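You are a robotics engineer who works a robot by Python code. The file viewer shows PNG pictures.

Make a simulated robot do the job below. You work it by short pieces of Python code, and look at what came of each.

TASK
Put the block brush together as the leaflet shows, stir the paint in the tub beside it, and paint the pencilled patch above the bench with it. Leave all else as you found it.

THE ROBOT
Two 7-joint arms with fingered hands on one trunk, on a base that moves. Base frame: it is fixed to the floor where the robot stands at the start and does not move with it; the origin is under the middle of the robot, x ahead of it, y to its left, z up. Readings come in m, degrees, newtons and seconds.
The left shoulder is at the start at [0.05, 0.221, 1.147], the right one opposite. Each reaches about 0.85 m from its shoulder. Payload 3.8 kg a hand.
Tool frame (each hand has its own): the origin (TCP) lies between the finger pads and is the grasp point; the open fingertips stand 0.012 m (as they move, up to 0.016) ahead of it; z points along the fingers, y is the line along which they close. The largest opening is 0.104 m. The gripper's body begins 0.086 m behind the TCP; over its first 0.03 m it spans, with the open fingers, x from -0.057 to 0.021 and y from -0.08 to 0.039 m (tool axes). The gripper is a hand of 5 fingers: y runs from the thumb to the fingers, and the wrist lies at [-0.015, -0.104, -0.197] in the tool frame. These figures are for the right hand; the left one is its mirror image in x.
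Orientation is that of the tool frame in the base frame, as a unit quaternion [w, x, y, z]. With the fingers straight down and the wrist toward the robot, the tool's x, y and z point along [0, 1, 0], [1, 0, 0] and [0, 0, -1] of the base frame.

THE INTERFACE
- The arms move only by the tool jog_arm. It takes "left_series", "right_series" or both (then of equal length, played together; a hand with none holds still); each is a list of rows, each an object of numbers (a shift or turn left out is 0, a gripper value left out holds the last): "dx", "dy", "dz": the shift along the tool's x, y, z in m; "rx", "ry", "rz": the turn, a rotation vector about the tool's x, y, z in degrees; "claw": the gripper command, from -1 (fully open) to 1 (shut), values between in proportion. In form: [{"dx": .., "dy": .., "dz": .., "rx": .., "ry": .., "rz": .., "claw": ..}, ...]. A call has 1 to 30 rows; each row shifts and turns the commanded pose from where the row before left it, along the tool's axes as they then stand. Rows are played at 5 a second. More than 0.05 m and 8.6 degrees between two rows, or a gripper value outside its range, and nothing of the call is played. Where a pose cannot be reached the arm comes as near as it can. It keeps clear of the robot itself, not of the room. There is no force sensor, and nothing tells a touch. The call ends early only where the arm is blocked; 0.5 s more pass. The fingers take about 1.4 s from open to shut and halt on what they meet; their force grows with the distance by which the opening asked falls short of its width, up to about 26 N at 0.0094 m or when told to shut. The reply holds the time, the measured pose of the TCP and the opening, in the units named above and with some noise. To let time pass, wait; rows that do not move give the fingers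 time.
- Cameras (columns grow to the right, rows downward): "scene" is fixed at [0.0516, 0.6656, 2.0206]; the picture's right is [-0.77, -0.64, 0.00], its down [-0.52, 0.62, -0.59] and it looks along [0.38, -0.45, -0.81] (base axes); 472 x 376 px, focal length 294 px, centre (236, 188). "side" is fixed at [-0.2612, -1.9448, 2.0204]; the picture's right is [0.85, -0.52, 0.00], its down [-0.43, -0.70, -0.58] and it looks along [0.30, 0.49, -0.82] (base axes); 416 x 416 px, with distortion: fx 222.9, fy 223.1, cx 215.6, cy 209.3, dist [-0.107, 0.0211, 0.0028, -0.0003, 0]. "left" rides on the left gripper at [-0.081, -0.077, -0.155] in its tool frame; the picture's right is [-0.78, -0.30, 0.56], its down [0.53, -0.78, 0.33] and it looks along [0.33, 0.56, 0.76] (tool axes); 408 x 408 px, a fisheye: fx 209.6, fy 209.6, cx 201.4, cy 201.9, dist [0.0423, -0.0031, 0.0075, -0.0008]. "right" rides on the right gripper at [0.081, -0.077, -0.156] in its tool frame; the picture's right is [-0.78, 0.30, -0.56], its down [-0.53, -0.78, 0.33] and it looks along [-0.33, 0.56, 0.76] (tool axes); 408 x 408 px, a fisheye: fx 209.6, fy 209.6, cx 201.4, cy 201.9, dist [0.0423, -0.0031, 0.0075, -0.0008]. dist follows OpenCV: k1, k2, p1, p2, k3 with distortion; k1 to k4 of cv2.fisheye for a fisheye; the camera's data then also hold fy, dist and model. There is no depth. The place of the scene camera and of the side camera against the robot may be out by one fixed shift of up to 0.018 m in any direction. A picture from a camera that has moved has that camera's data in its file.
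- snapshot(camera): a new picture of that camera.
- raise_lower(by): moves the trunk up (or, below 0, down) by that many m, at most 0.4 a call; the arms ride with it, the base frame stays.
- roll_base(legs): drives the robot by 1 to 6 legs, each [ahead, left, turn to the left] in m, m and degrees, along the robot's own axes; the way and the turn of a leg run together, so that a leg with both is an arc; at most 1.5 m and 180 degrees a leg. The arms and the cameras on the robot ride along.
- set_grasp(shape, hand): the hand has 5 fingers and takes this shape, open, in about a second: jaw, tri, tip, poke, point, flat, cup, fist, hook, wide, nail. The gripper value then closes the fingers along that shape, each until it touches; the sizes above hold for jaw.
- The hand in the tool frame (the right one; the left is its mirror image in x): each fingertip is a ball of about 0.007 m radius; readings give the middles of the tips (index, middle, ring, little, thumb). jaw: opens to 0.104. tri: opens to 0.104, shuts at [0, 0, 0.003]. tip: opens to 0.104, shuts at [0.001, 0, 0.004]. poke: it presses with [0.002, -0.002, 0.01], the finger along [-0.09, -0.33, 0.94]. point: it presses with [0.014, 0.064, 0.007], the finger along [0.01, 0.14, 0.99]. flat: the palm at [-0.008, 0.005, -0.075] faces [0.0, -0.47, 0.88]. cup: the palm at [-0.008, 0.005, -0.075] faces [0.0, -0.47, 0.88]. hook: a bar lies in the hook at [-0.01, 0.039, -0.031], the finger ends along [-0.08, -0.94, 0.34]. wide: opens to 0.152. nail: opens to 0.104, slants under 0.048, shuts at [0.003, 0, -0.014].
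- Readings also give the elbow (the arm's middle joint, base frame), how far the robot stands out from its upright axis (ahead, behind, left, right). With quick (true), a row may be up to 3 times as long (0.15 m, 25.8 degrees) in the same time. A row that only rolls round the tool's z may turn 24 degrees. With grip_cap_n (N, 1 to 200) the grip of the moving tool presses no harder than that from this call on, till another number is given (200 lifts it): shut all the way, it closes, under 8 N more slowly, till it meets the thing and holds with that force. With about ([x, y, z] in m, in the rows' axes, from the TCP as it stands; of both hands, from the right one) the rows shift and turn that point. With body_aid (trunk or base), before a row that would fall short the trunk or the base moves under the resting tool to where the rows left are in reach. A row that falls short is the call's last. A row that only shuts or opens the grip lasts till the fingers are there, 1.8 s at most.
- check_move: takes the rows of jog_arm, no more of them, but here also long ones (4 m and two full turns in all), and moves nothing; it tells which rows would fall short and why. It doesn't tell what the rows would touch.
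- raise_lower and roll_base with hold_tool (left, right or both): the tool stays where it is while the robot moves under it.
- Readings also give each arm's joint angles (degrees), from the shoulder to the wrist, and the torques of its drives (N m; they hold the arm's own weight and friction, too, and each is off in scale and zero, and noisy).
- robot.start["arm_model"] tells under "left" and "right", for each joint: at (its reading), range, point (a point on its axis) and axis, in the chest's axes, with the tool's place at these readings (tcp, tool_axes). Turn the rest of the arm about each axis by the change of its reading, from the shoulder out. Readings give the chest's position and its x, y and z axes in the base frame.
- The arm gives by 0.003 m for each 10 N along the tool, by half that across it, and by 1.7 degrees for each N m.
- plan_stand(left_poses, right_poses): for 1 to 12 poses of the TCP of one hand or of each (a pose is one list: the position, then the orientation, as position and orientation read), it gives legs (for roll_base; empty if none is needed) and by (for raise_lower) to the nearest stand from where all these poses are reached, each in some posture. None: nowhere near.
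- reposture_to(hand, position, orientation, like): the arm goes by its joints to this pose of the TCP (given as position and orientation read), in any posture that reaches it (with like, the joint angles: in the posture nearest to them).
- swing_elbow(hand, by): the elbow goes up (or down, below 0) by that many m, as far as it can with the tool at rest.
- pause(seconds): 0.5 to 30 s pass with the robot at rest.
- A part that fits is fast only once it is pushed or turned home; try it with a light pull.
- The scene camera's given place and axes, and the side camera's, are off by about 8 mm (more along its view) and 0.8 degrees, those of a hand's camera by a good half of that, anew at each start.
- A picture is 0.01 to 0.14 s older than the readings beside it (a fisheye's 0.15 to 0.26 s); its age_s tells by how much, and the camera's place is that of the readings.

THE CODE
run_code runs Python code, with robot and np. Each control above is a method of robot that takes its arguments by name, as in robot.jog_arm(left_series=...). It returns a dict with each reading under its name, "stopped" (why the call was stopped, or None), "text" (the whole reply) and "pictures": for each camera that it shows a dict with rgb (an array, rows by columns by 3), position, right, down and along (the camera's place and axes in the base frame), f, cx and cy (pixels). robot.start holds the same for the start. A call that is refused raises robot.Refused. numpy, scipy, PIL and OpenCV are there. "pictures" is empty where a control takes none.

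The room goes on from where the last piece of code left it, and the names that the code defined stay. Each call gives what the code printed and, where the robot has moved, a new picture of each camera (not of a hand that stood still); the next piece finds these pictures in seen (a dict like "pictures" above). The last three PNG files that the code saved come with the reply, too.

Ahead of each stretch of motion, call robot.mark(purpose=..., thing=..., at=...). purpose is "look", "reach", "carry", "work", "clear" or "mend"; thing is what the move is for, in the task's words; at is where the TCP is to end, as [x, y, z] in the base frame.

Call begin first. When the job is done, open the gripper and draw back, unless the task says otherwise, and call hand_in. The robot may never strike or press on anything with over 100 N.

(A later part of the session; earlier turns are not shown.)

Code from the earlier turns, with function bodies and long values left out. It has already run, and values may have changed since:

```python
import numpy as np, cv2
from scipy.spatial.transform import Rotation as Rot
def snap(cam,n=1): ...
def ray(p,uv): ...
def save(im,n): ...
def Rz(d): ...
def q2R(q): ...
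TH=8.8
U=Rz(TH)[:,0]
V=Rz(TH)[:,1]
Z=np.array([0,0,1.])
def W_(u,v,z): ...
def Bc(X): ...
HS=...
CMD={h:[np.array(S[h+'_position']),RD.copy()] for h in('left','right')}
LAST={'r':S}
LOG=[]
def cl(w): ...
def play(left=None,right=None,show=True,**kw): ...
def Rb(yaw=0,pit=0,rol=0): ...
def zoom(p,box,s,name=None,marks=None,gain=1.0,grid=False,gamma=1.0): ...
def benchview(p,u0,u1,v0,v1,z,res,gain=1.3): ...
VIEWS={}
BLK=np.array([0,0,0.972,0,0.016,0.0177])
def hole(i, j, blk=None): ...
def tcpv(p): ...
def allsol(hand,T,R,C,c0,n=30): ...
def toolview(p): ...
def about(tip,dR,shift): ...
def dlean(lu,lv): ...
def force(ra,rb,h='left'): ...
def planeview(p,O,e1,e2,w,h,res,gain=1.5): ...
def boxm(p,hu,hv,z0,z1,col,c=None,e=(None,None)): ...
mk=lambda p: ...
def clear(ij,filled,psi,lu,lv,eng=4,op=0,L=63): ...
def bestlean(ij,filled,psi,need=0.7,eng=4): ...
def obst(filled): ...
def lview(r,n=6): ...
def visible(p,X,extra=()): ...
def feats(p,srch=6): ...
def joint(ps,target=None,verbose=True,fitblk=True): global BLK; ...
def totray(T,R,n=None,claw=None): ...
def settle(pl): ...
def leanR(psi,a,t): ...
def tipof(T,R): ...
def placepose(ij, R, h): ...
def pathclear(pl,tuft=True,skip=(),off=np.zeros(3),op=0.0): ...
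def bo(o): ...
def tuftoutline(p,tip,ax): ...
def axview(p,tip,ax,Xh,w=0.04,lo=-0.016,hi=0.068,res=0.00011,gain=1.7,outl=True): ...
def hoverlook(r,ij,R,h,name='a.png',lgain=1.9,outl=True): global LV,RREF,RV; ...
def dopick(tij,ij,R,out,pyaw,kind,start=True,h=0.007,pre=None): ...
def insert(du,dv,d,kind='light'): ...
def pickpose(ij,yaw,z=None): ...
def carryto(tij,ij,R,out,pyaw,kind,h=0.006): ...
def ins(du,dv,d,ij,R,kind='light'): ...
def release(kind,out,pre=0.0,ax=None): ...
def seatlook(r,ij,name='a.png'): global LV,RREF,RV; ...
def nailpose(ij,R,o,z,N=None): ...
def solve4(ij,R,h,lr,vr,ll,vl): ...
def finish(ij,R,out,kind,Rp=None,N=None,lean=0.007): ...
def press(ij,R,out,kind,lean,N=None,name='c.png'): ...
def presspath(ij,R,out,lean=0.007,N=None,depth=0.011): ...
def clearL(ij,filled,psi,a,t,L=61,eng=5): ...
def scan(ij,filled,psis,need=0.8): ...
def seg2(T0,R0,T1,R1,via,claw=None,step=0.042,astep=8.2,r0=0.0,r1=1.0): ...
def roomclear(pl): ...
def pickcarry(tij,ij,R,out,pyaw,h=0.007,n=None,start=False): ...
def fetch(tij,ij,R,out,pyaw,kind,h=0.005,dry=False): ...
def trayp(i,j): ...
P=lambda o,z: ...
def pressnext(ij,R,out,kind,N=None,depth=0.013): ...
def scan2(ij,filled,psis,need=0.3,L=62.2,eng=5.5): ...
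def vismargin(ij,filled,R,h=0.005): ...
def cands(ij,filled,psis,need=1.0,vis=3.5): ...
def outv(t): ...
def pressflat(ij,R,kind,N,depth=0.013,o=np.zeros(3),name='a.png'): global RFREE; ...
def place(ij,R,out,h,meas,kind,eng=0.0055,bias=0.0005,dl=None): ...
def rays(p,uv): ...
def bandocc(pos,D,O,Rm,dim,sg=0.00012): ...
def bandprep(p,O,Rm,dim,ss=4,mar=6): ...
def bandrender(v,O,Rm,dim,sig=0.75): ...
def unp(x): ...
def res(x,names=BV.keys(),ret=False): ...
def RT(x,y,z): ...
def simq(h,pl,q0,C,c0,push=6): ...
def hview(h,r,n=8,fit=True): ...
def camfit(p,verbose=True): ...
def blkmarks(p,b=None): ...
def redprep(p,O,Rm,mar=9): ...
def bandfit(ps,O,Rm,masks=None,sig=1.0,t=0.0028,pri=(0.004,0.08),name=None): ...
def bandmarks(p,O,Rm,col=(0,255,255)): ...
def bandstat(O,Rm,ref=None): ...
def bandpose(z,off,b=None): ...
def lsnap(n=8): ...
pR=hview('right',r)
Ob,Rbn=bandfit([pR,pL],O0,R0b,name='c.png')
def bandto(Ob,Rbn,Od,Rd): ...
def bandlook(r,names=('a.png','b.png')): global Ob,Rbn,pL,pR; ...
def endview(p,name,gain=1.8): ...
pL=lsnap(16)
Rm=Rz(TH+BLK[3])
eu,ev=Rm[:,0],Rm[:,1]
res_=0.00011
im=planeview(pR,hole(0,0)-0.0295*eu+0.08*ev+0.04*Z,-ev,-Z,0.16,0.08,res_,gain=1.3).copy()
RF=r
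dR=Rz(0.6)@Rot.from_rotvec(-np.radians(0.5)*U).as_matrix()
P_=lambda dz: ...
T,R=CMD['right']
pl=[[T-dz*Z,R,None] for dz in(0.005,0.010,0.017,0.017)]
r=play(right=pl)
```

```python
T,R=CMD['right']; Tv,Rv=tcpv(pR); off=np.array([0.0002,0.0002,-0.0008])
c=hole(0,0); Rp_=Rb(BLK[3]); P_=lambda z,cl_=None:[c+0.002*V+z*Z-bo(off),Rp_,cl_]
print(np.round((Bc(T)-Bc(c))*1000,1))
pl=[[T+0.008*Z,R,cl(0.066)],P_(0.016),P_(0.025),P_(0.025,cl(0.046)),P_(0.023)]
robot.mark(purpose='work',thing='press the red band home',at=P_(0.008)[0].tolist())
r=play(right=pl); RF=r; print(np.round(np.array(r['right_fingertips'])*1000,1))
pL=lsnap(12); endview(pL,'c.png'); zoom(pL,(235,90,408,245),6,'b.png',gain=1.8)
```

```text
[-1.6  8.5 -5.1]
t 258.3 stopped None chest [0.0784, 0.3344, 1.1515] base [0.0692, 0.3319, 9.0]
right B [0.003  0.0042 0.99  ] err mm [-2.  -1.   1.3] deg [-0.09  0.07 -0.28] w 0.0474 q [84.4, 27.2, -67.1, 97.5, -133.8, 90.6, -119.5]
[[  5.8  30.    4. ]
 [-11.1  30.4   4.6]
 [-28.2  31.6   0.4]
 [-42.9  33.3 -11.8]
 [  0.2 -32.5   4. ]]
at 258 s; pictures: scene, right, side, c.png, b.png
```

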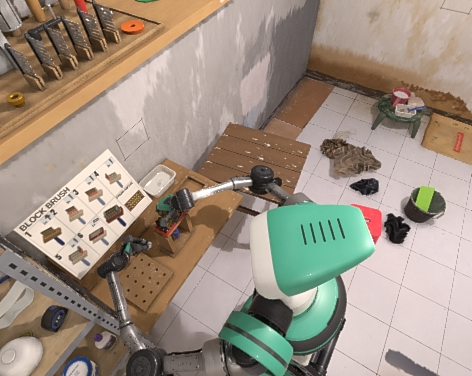

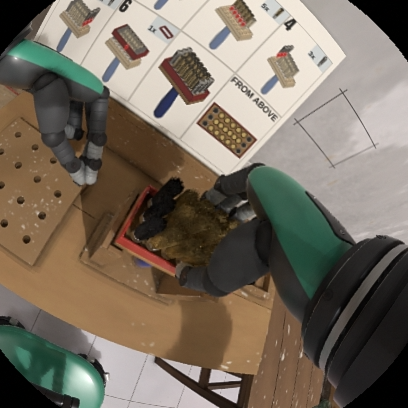

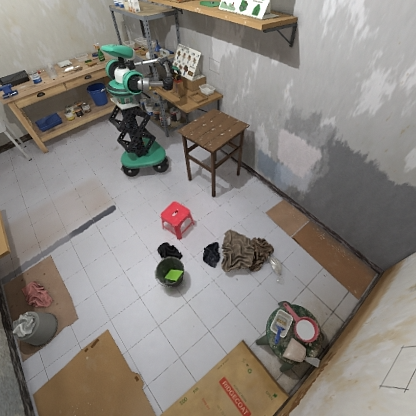

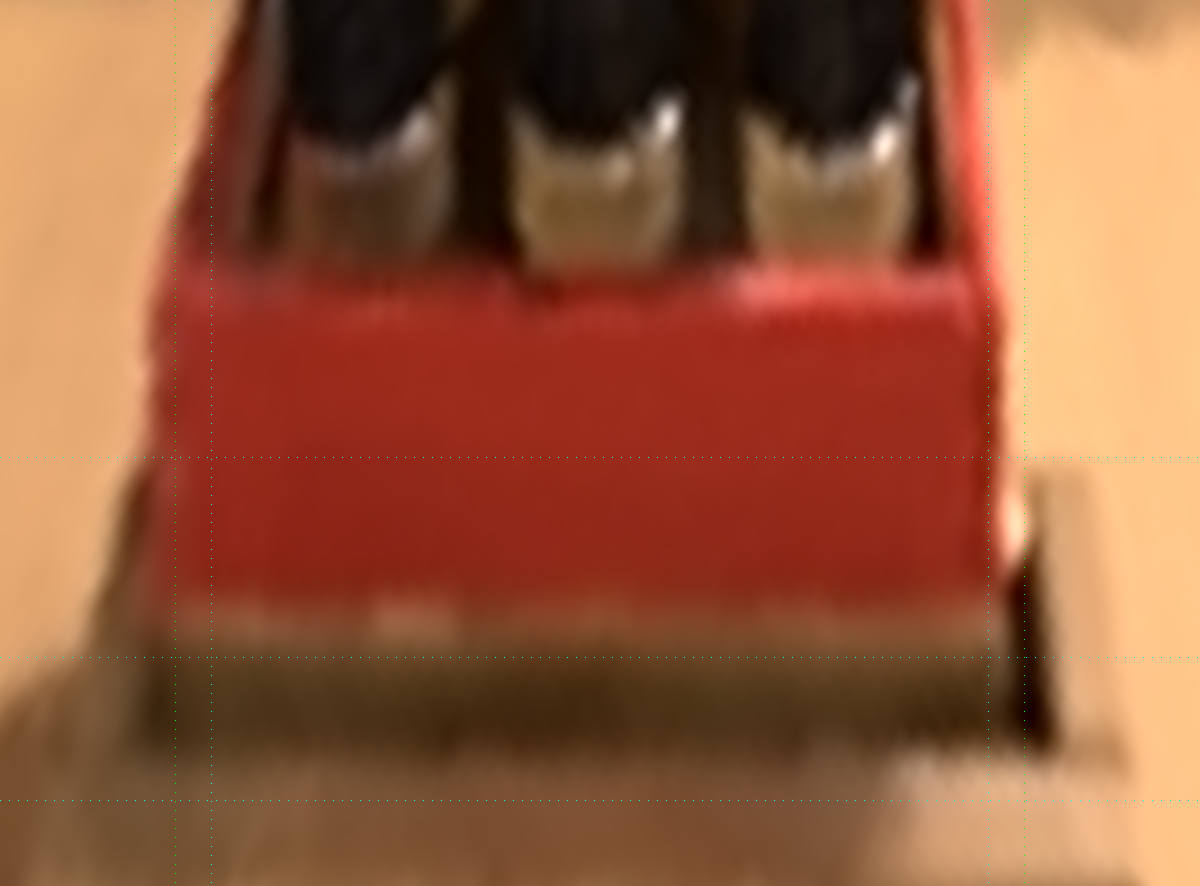

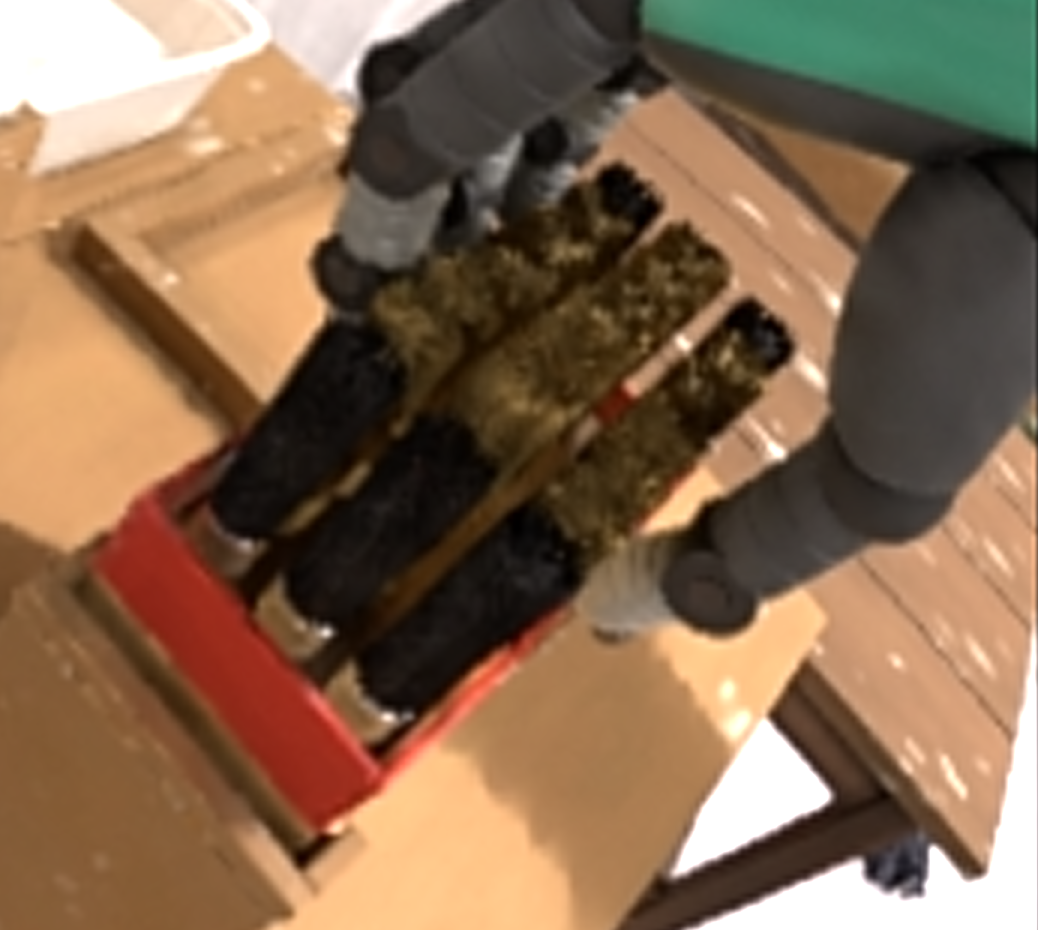

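```python
pl=[P_(0.017),P_(0.010),P_(0.002),P_(0.002)]
r=play(right=pl); print('force',force(RF,r,'right')); print(np.round(np.array(r['right_fingertips'])*1000,1))
pL=lsnap(12); endview(pL,'c.png'); zoom(pL,(235,90,408,245),6,'b.png',gain=1.8)
```

```text
t 259.6 stopped None chest [0.075, 0.3344, 1.1512] base [0.0692, 0.3318, 9.0]
right B [0.0046 0.0048 0.9849] err mm [-0.4 -0.4 17.2] deg [ 0.52 -1.34 -0.36] w 0.0474 q [83.7, 27.5, -67.8, 97.8, -135.5, 89.1, -118.7]
force [-2.1 -2.6 28.4]
[[  5.   29.5   2.9]
 [-11.4  29.6   1.1]
 [-28.2  31.6   0.4]
 [-42.9  33.3 -11.8]
 [ -0.2 -28.6   2.4]]
at 260 s; pictures: scene, right, side, c.png, b.png
```

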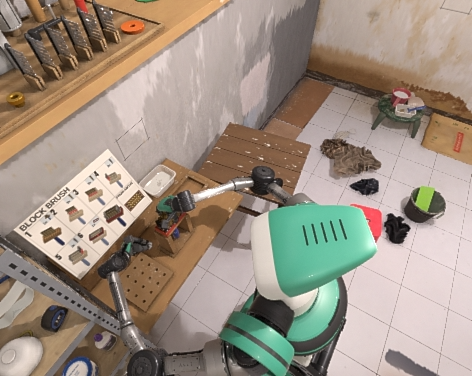

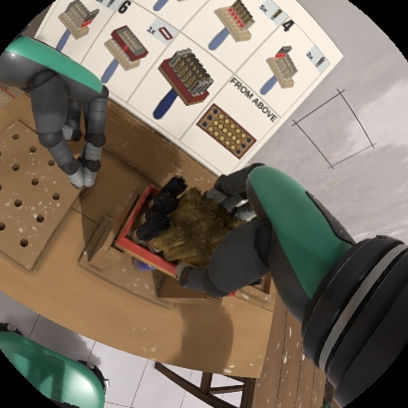

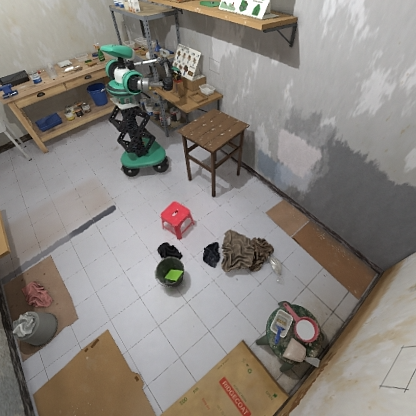

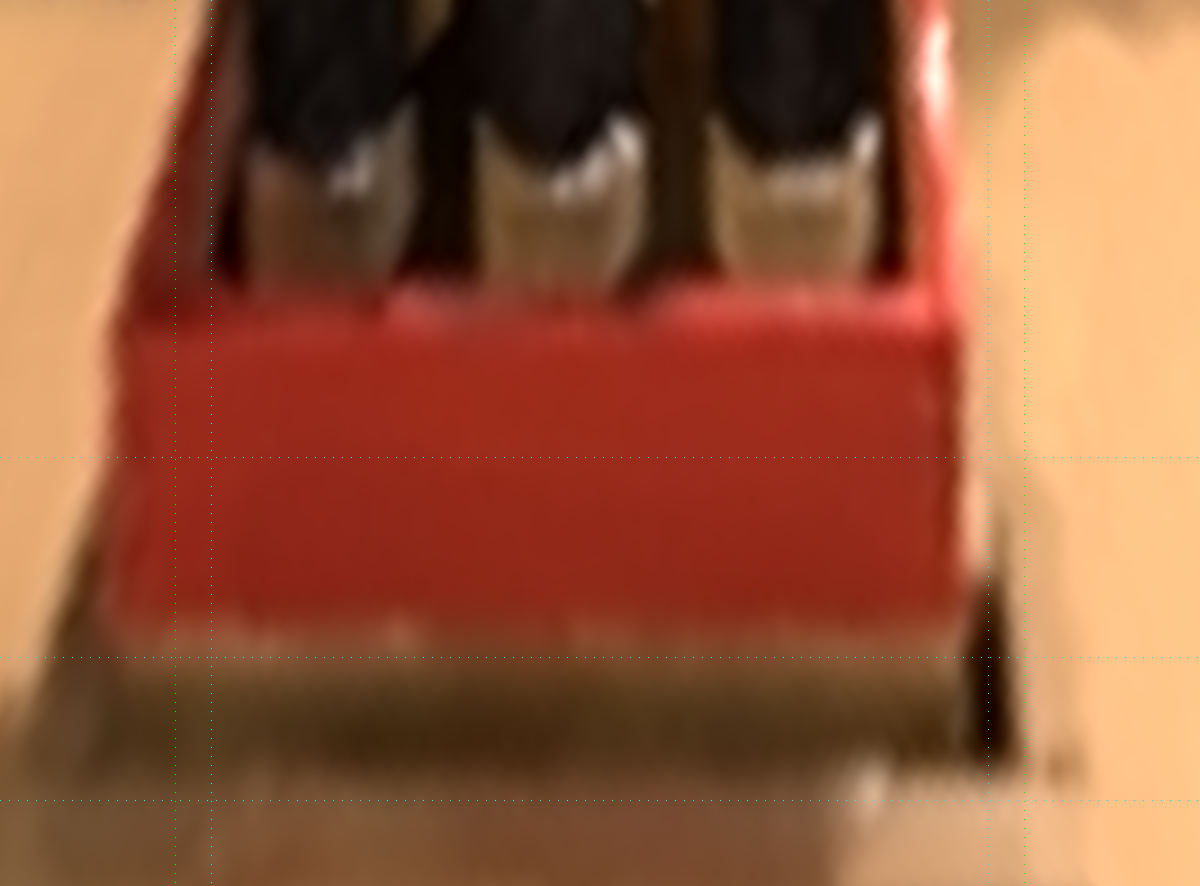

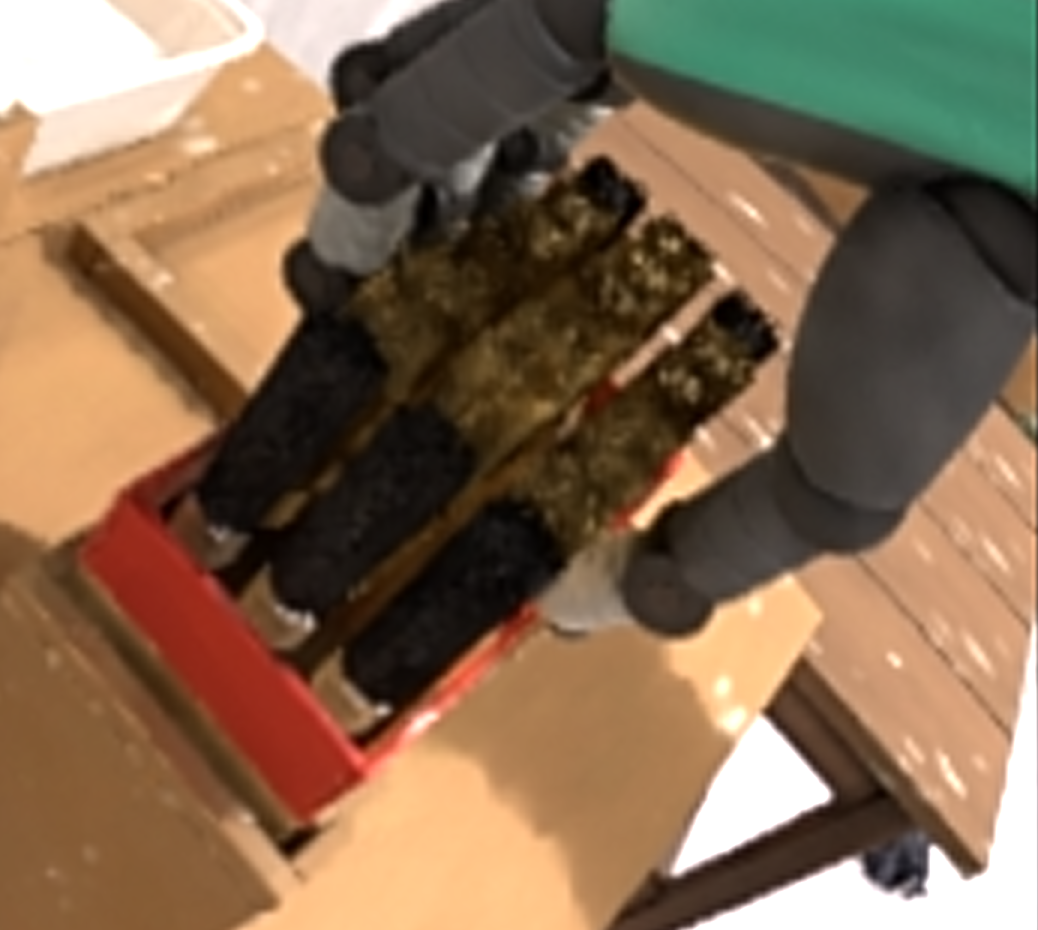

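```python
ims=[]
for n in('l0','l6','l3','l4','r0','l1'):
    p=VIEWS[n]; res_=0.00045
    im=planeview(p,W_(0.005,0.11,1.04),-V,-Z,0.22,0.26,res_,gain=1.6).copy()
    for v in np.arange(-0.1,0.101,0.02): x=int((0.11-v)/res_); cv2.line(im,(x,0),(x,8),(255,255,0),1); cv2.putText(im,str(int(round(v*1000))),(x-10,20),0,0.33,(255,255,0),1)
    for z in np.arange(0.8,1.03,0.02): y=int((1.04-z)/res_); cv2.line(im,(0,y),(8,y),(255,255,0),1); cv2.putText(im,str(int(round(z*1000))),(10,y+4),0,0.33,(255,255,0),1)
    cv2.putText(im,n+str(np.round(Bc(p['position']),2)),(60,45),0,0.45,(0,255,255),1); ims.append(im)
save(np.vstack([np.hstack(ims[:3]),np.hstack(ims[3:])]),'a.png')
```

```text
at 260 s; pictures: a.png
```

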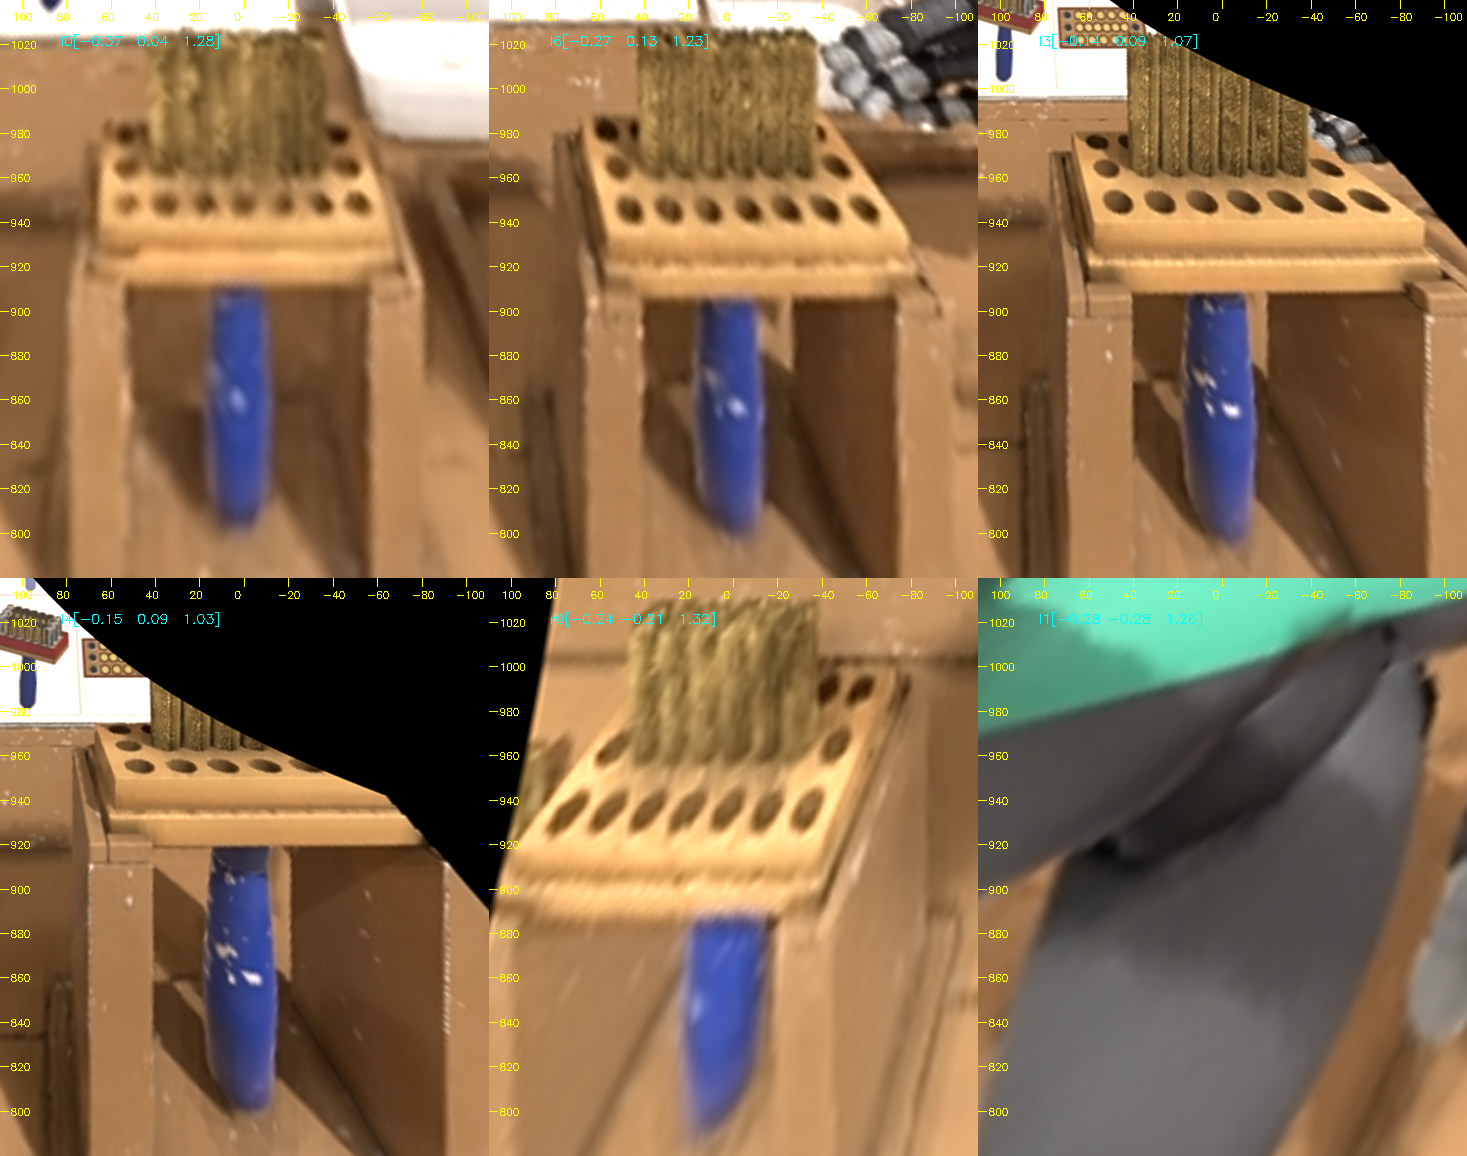

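```python
pL=lsnap(8); camfit(pL); T=np.array(r['right_position']); R=q2R(r['right_orientation']); res_=0.00018
im=planeview(pL,T+0.003*R[:,0]+0.09*R[:,1]-0.11*R[:,2],-R[:,1],R[:,2],0.18,0.135,res_,gain=2.0).copy()
for y in np.arange(-0.08,0.081,0.01):
    x=int((0.09-y)/res_); cv2.putText(im,str(int(round(y*1000))),(x-10,12),0,0.35,(255,255,0),1)
    for z in np.arange(-0.1,0.021,0.01):
        yy=int((z+0.11)/res_); cv2.circle(im,(x,yy),1,(0,255,255),-1); cv2.putText(im,str(int(round(z*1000))),(2,yy+4),0,0.35,(255,255,0),1)
save(im,'a.png'); print(HS.round(3).tolist())
```

```text
left feats 28 med 0.13 shift [-2.1 -0.3 -0.8] [-0.26  0.02 -0.27]
[[-0.015, -0.104, -0.197, 0.05], [-0.015, -0.071, -0.153, 0.04], [-0.017, -0.03, -0.105, 0.042], [-0.017, 0.01, -0.075, 0.04], [-0.017, 0.05, -0.03, 0.035], [0.006, 0.06, 0.003, 0.01], [-0.03, 0.06, 0.0, 0.015], [0.0, -0.05, -0.04, 0.02], [0.0, -0.06, 0.0, 0.01], [0.081, -0.077, -0.156, 0.028], [0.04, -0.075, -0.155, 0.02]]
at 260 s; pictures: a.png
```

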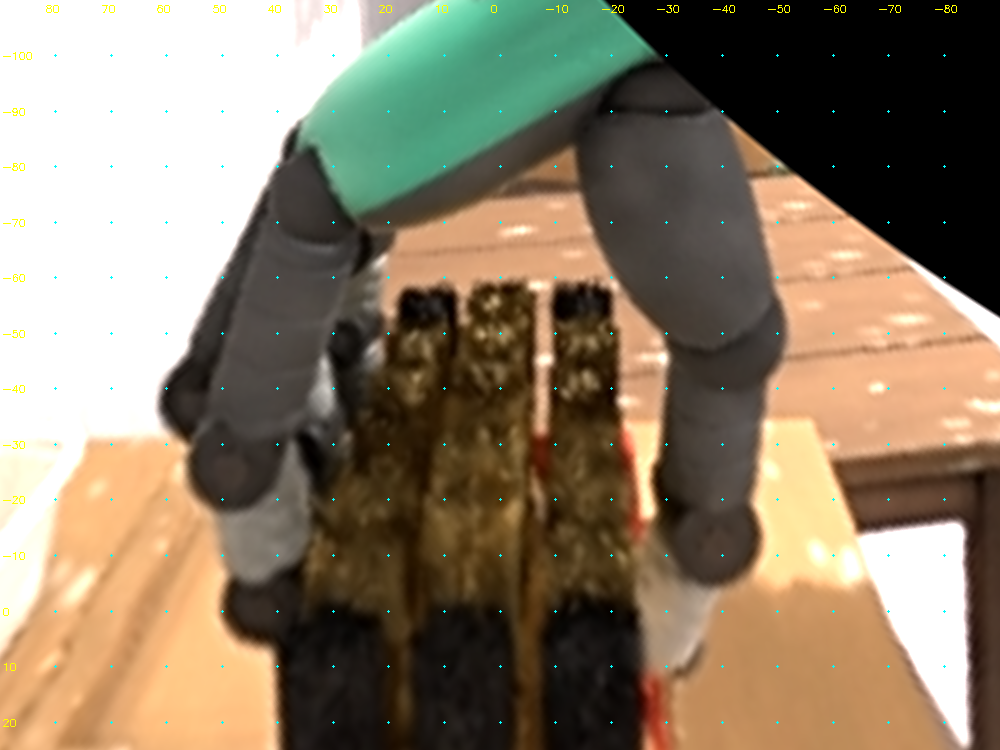

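```python
def gridview(p,u0,u1,v0,v1,z,res,gain=1.0,lab=''):
    im=benchview(p,u0,u1,v0,v1,z,res,gain=gain).copy()
    for v in np.arange(np.ceil(v0*50)/50,v1,0.02):
        x=int((v1-v)/res); cv2.putText(im,str(int(round(v*1000))),(x-14,10),0,0.3,(255,0,0),1)
        for u in np.arange(np.ceil(u0*50)/50,u1,0.02):
            y=int((u1-u)/res); cv2.circle(im,(x,y),1,(0,0,255),-1); cv2.putText(im,str(int(round(u*1000))),(0,y+3),0,0.3,(255,0,0),1)
    cv2.putText(im,lab+' z=%.3f '%z+str(np.round(Bc(p['position']),2)),(30,26),0,0.4,(0,120,0),1); return im
ims=[gridview(VIEWS[n],0.17,0.37,-0.31,-0.07,0.875,0.0005,1.1,n) for n in('l1','r0','r1','r3','l11','lN')]
save(np.vstack([np.hstack(ims[:3]),np.hstack(ims[3:])]),'a.png')
ims=[gridview(VIEWS[n],0.02,0.22,-0.35,-0.11,0.82,0.0005,1.5,n) for n in('l1','r0','r1','rB','l11','lB')]
save(np.vstack([np.hstack(ims[:3]),np.hstack(ims[3:])]),'b.png')
```

```text
at 260 s; pictures: a.png, b.png
```

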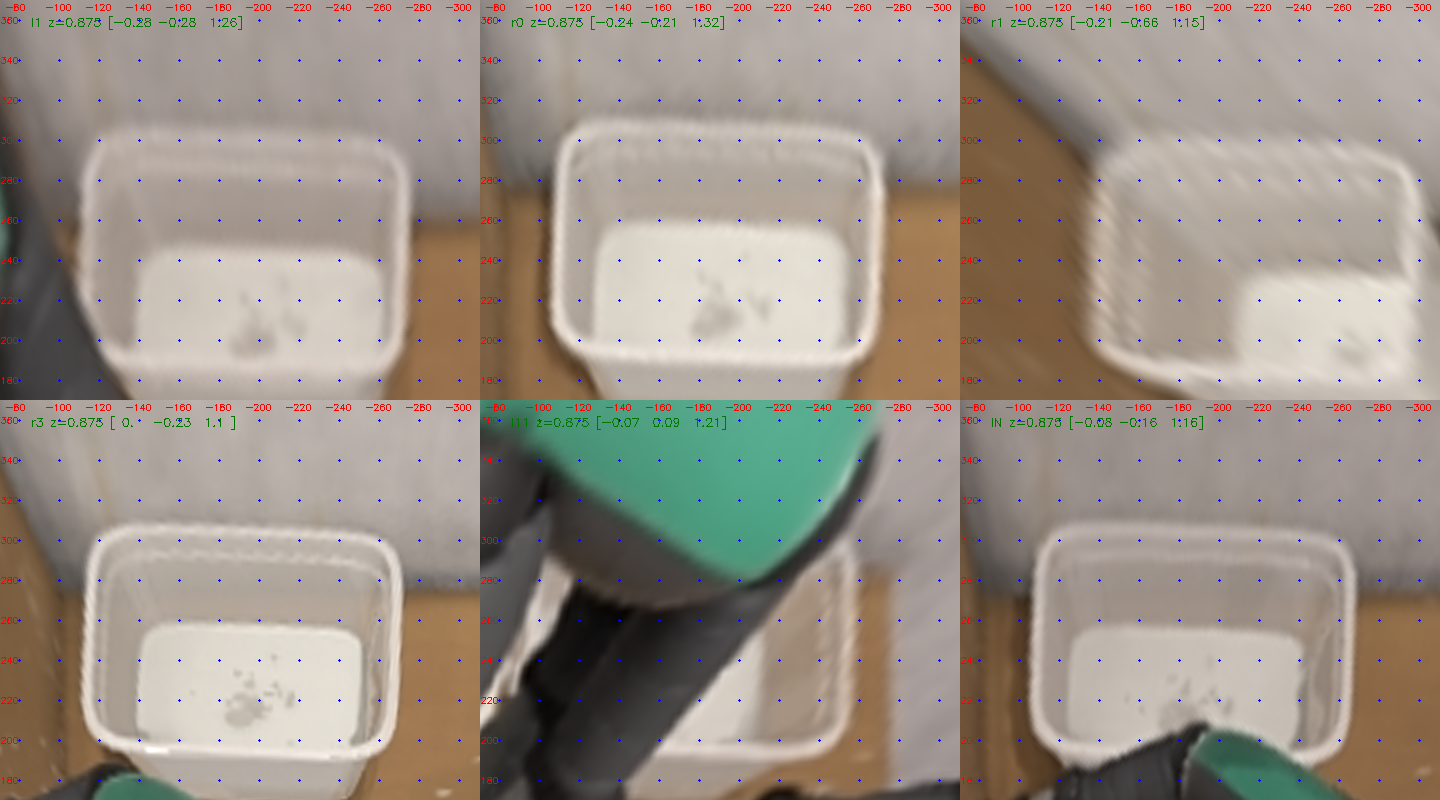

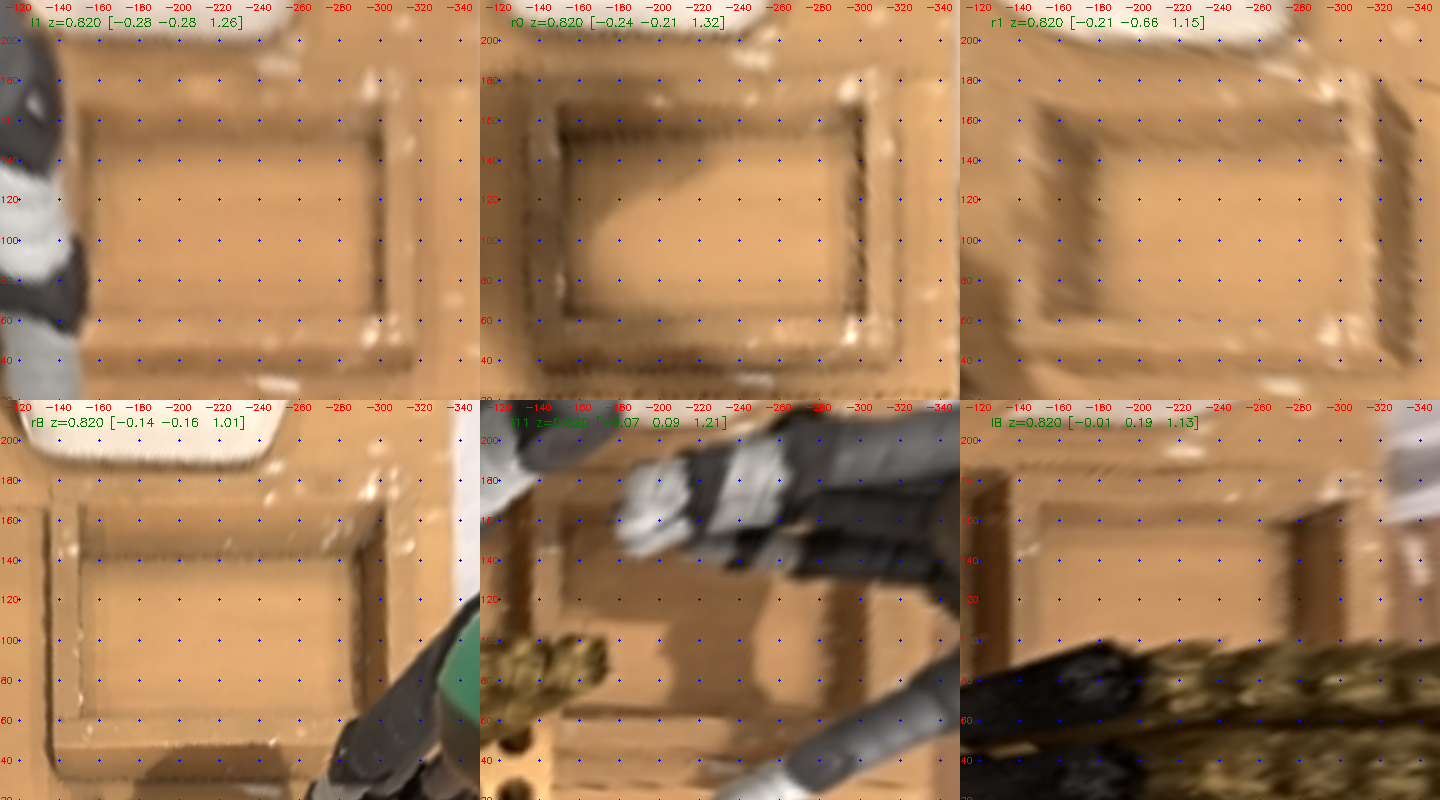

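```python
ims=[gridview(VIEWS[n],0.19,0.35,-0.29,-0.08,0.860,0.00044,1.1,n) for n in('r0','r1','r3','lN','rB','lB')]
save(np.vstack([np.hstack(ims[:3]),np.hstack(ims[3:])]),'a.png')
ims=[gridview(VIEWS[n],0.19,0.35,-0.29,-0.08,0.818,0.00044,1.1,n) for n in('r0','r1','r3','lN','rB','lB')]
save(np.vstack([np.hstack(ims[:3]),np.hstack(ims[3:])]),'b.png')
def wallview(p,u,v0=-0.33,v1=-0.07,z0=0.96,z1=1.18,res=0.00055,gain=1.3,lab='',grid=True):
    im=planeview(p,W_(u,v1,z1),-V,-Z,v1-v0,z1-z0,res,gain=gain).copy()
    if grid:
      for v in np.arange(np.ceil(v0*50)/50,v1,0.02):
        x=int((v1-v)/res); cv2.putText(im,str(int(round(v*1000))),(x-14,10),0,0.3,(255,0,0),1)
        for z in np.arange(np.ceil(z0*50)/50,z1,0.02):
            y=int((z1-z)/res); cv2.circle(im,(x,y),1,(0,0,255),-1); cv2.putText(im,str(int(round(z*1000))),(0,y+3),0,0.3,(255,0,0),1)
    cv2.putText(im,lab+str(np.round(Bc(p['position']),2)),(30,26),0,0.4,(0,120,0),1); return im
VIEWS['rP']=pR
ims=[wallview(VIEWS[n],0.366,lab=n) for n in('r0','r1','l1','lN','l11','rP')]
save(np.vstack([np.hstack(ims[:3]),np.hstack(ims[3:])]),'c.png')
```

```text
at 260 s; pictures: a.png, b.png, c.png
```

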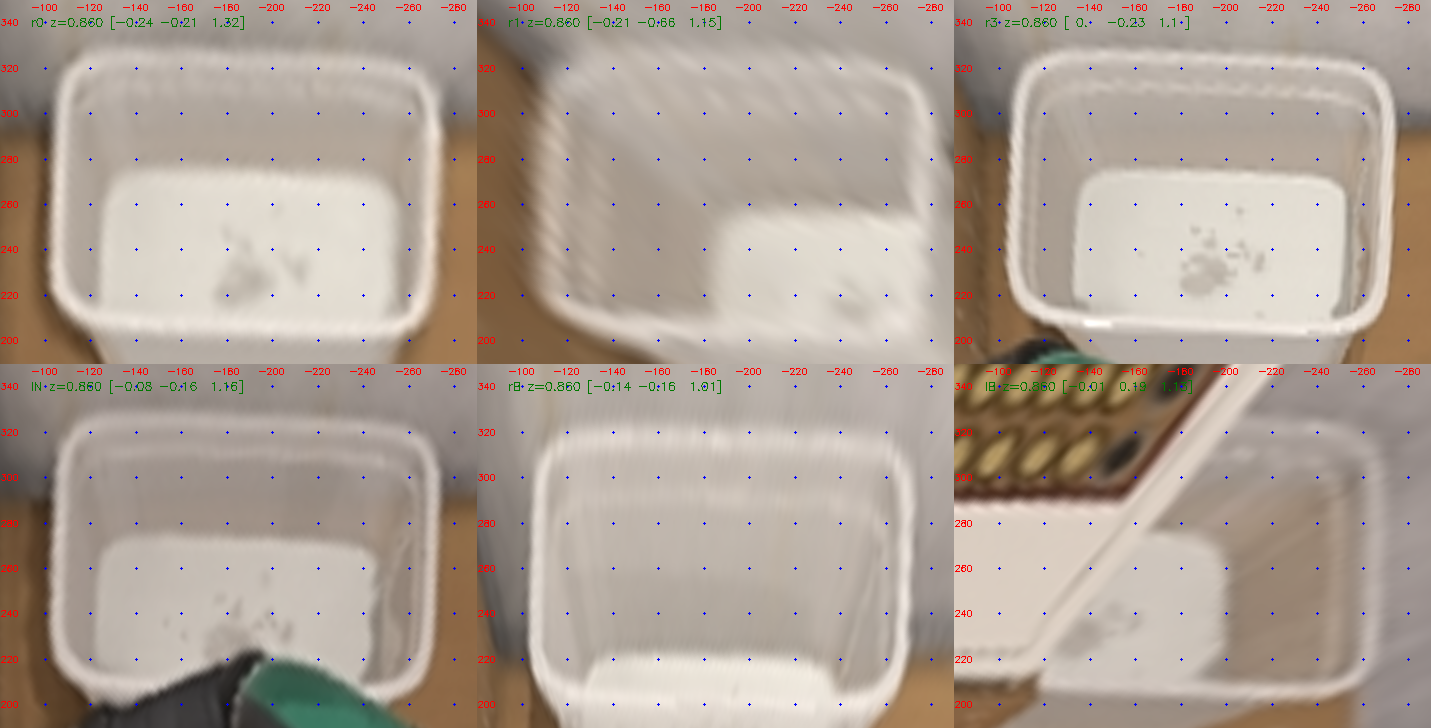

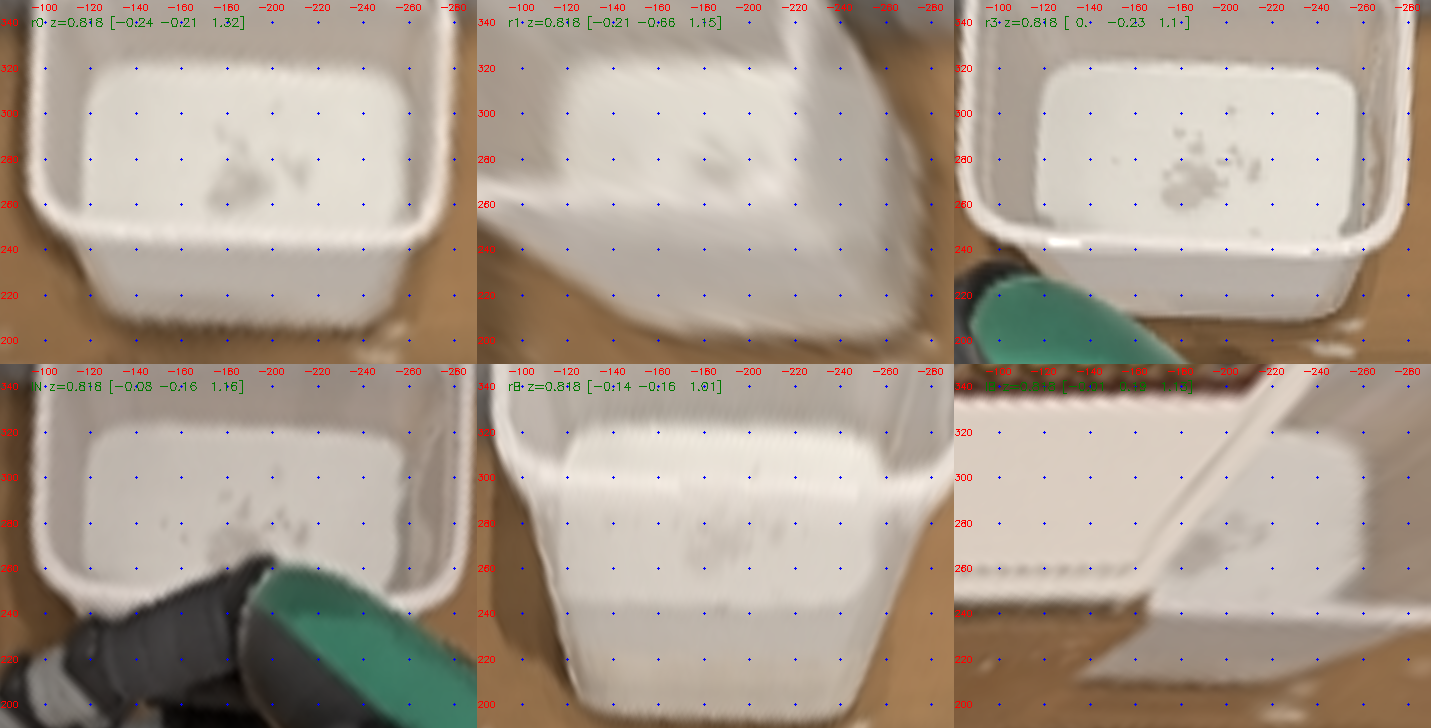

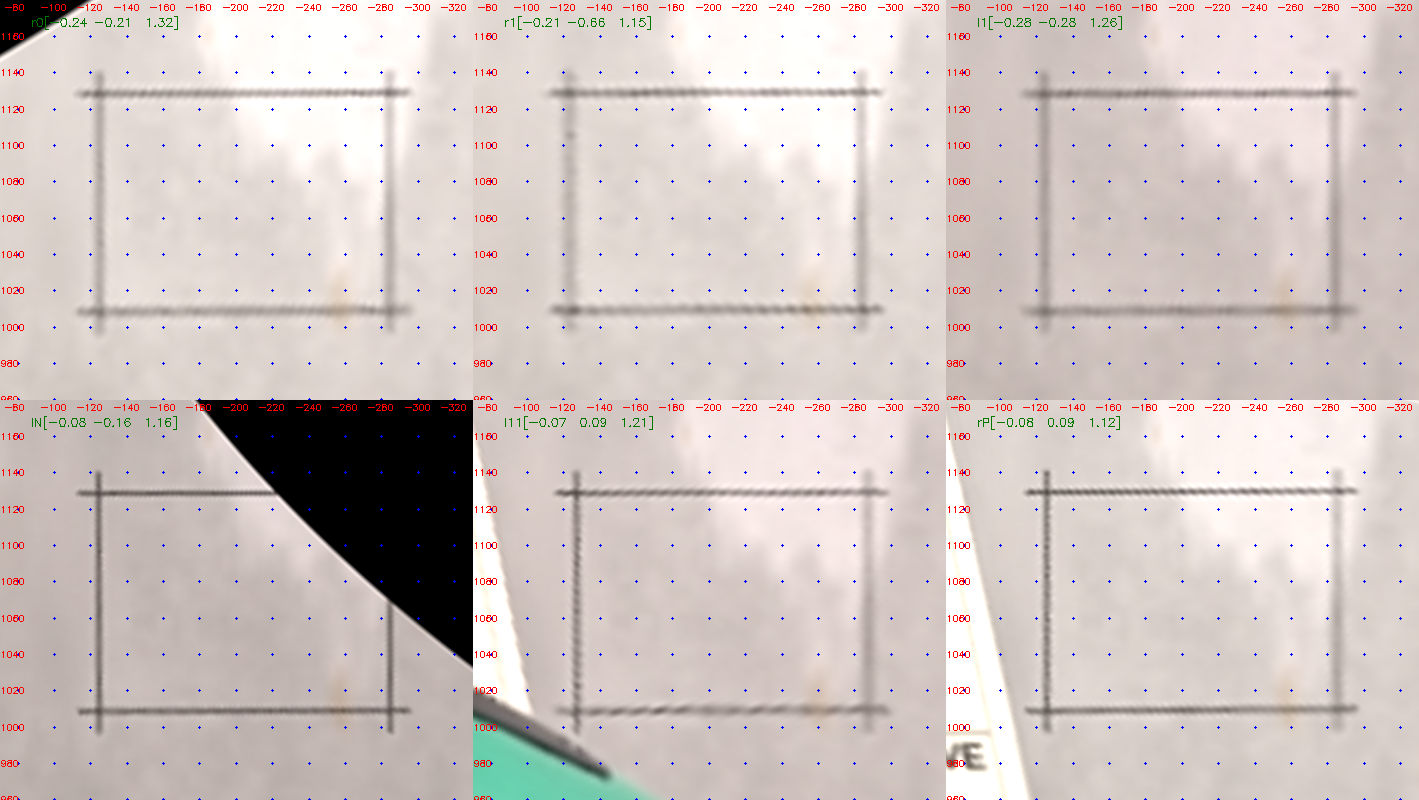

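```python
r=LAST['r']; C=np.array(r['chest axes']).T; c0=np.array(r['chest position'])
HK=np.array([-0.017,0.016,-0.057])   # handle axis point in the shut hook (tool frame)
def Ru(a): return Rot.from_rotvec(np.radians(a)*U).as_matrix()
def Rv_(a): return Rot.from_rotvec(np.radians(a)*V).as_matrix()
RDip=RT(Z,U,V)
def show(h,n,T,R,c,nn=24): print(n,[(np.round(q).astype(int).tolist(),round(m),np.round(Bc(e),2).tolist()) for q,m,e in allsol(h,T,R,C,c,n=nn)][:4])
for roll in (60,90):
  for pos in [(-0.10,-0.10,1.10),(-0.12,-0.12,1.2)]:
    R=Ru(roll)@RDip; show('right',f'curl {roll} {pos}',W_(*pos)-R@HK,R,c0)
for sh in [(0.17,-0.05),(0.2,-0.15)]:
    c=c0+sh[0]*U+sh[1]*V
    R=RDip; show('right',f'D {sh}',W_(0.27,-0.188,0.808+0.128)-R@HK,R,c)
    for a in (78,90):
        R=Rv_(-a)@RDip; tip=W_(0.365,-0.205,1.07); show('right',f'P{a} {sh}',tip+0.128*R[:,0]-R@HK,R,c)
print((Rv_(-90)@RDip)[:,0]@U,(Ru(90)@RDip)[:,0]@V)
```

```text
curl 60 (-0.1, -0.1, 1.1) [([11, 40, -22, 123, 46, 29, 127], 21, [-0.49, -0.36, 0.92]), ([64, 66, -84, 123, 85, 62, 107], 21, [-0.4, -0.43, 1.07]), ([56, 65, -75, 123, -97, -59, -73], 21, [-0.41, -0.43, 1.05]), ([2, -5, 1, 123, 123, -34, 31], 18, [-0.52, -0.15, 0.85])]
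curl 60 (-0.12, -0.12, 1.2) [([-34, 118, 25, 135, -69, -77, -68], 9, [-0.41, -0.43, 1.24]), ([10, 11, 0, 135, 104, -16, 64], 9, [-0.48, -0.23, 0.86]), ([10, 10, 0, 135, -77, 17, -115], 9, [-0.48, -0.23, 0.86]), ([38, 71, -41, 135, 95, 43, 103], 9, [-0.45, -0.45, 1.06])]
curl 90 (-0.1, -0.1, 1.1) [([5, 8, -17, 119, 30, 33, 144], 25, [-0.51, -0.21, 0.85]), ([19, 35, -37, 119, 69, 54, 118], 25, [-0.45, -0.33, 0.91]), ([54, 52, -76, 119, 90, 81, 113], 25, [-0.37, -0.39, 1.01]), ([59, 52, -81, 119, -88, -83, -67], 25, [-0.37, -0.39, 1.02])]
curl 90 (-0.12, -0.12, 1.2) [([17, 27, -22, 133, 82, 34, 103], 11, [-0.46, -0.3, 0.89]), ([89, 62, -99, 133, 111, 87, 109], 11, [-0.37, -0.42, 1.12]), ([42, 54, -49, 133, 99, 64, 103], 11, [-0.4, -0.4, 1.0]), ([57, 60, -65, 133, -76, -73, -75], 11, [-0.39, -0.42, 1.04])]
D (0.17, -0.05) [([83, 44, -103, 65, 36, 40, 137], 35, [-0.14, -0.41, 1.08]), ([40, 11, 2, 65, 94, -60, 9], 34, [-0.18, -0.29, 0.92]), ([90, 42, -117, 65, -131, -43, -49], 30, [-0.13, -0.4, 1.1]), ([40, 13, 0, 65, -84, 59, -171], 1, [-0.18, -0.29, 0.92])]
P78 (0.17, -0.05) [([68, 28, -51, 39, 3, 83, 92], 32, [-0.11, -0.34, 1.03]), ([62, 20, -23, 39, -24, 85, 101], 30, [-0.11, -0.32, 1.01]), ([77, 32, -79, 39, 27, 85, 85], 30, [-0.11, -0.36, 1.06]), ([88, 31, -107, 39, -129, -90, -101], 25, [-0.1, -0.35, 1.09])]
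P90 (0.17, -0.05) []
D (0.2, -0.15) [([77, 42, -94, 78, 44, 25, 122], 50, [-0.1, -0.5, 1.06]), ([36, 18, -21, 78, 103, -38, 15], 41, [-0.17, -0.41, 0.91]), ([86, 41, -108, 78, -121, -29, -66], 39, [-0.09, -0.5, 1.09]), ([95, 37, -122, 78, 72, 35, 108], 25, [-0.08, -0.48, 1.12])]
P78 (0.2, -0.15) [([59, 27, -48, 61, 0, 66, 87], 49, [-0.1, -0.44, 0.99]), ([75, 34, -79, 61, 30, 69, 73], 46, [-0.09, -0.47, 1.05]), ([51, 15, -21, 61, -29, 69, 101], 38, [-0.11, -0.39, 0.96]), ([89, 33, -106, 61, -128, -76, -116], 36, [-0.07, -0.46, 1.1])]
P90 (0.2, -0.15) [([66, 23, -59, 46, 7, 81, 73], 34, [-0.08, -0.42, 1.01]), ([55, 7, -12, 46, -39, 86, 89], 29, [-0.09, -0.36, 0.97]), ([86, 25, -107, 46, -130, -89, -121], 26, [-0.06, -0.43, 1.08]), ([54, -1, 6, 46, 122, -92, -86], 22, [-0.09, -0.33, 0.97])]
-1.0 -1.0
at 260 s; pictures: none, as the robot has not moved
```

```python
print(robot.start.get('stands out'),np.min([d['stands out'] for d,_ in LOG],axis=0))
ps=snap('side',8); print(ps.get('model'))
base=np.array([0.0692,0.3319,0])
def sidept(x,y): return np.array([x/5.5+90-0.4,y/5.5+30-0.4])
for nm,px in(('knee1',(330,480)),('knee2',(358,597)),('backknee',(103,492)),('waist front',(300,290)),('plate',(272,412))):
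    for dv in(-0.1,0.0):
        d=ray(ps,sidept(*px)); t=((base+dv*V-ps['position'])@V)/(d@V); X=ps['position']+t*d; print(nm,dv,np.round([(X-base)@U,X[2]],3))
for nm,px,z in(('wheelF',(392,778),0),('wheelB',(225,800),0),('wheelF tip',(433,738),0.08),('table leg near',(551,825),0),('table leg2',(681,915),0),('table leg3',(816,797),0),('rack leg',(426,585),0),('table corner',(487,563),0.72),('table corner2',(683,435),0.72),('bench corner low',(528,457),0.8),('bench corner',(528,443),0.8)):
    d=ray(ps,sidept(*px)); X=ps['position']+d*(z-ps['position'][2])/d[2]; print(nm,np.round(Bc(X),3))
print(Bc(base))
zoom(VIEWS['lB'],(170,280,380,408),6,'a.png',gain=1.5); zoom(VIEWS['rP'],(0,280,280,408),4.5,'b.png',gain=1.5)
```

```text
[0.589, 0.316, 0.562, 0.319] [0.653 0.316 0.338 0.396]
radial
knee1 -0.1 [0.18 0.7 ]
knee1 0.0 [0.22  0.637]
knee2 -0.1 [0.177 0.422]
knee2 0.0 [0.217 0.345]
backknee -0.1 [-0.236  0.858]
backknee 0.0 [-0.216  0.803]
waist front -0.1 [0.21  1.066]
waist front 0.0 [0.252 1.02 ]
plate -0.1 [0.102 0.875]
plate 0.0 [0.139 0.82 ]
wheelF [-0.464 -0.155  0.   ]
wheelB [-0.797  0.044  0.   ]
wheelF tip [-0.354 -0.186  0.08 ]
table leg near [-0.271 -0.519  0.   ]
table leg2 [-0.215 -0.905  0.   ]
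table leg3 [ 0.242 -0.84   0.   ]
rack leg [-0.003  0.417  0.   ]
table corner [-0.33  -0.518  0.72 ]
table corner2 [ 0.207 -0.417  0.72 ]
bench corner low [-0.145 -0.397  0.8  ]
bench corner [-0.117 -0.357  0.8  ]
[-0.571   0.0428  0.    ]
at 260 s; pictures: a.png, b.png
```

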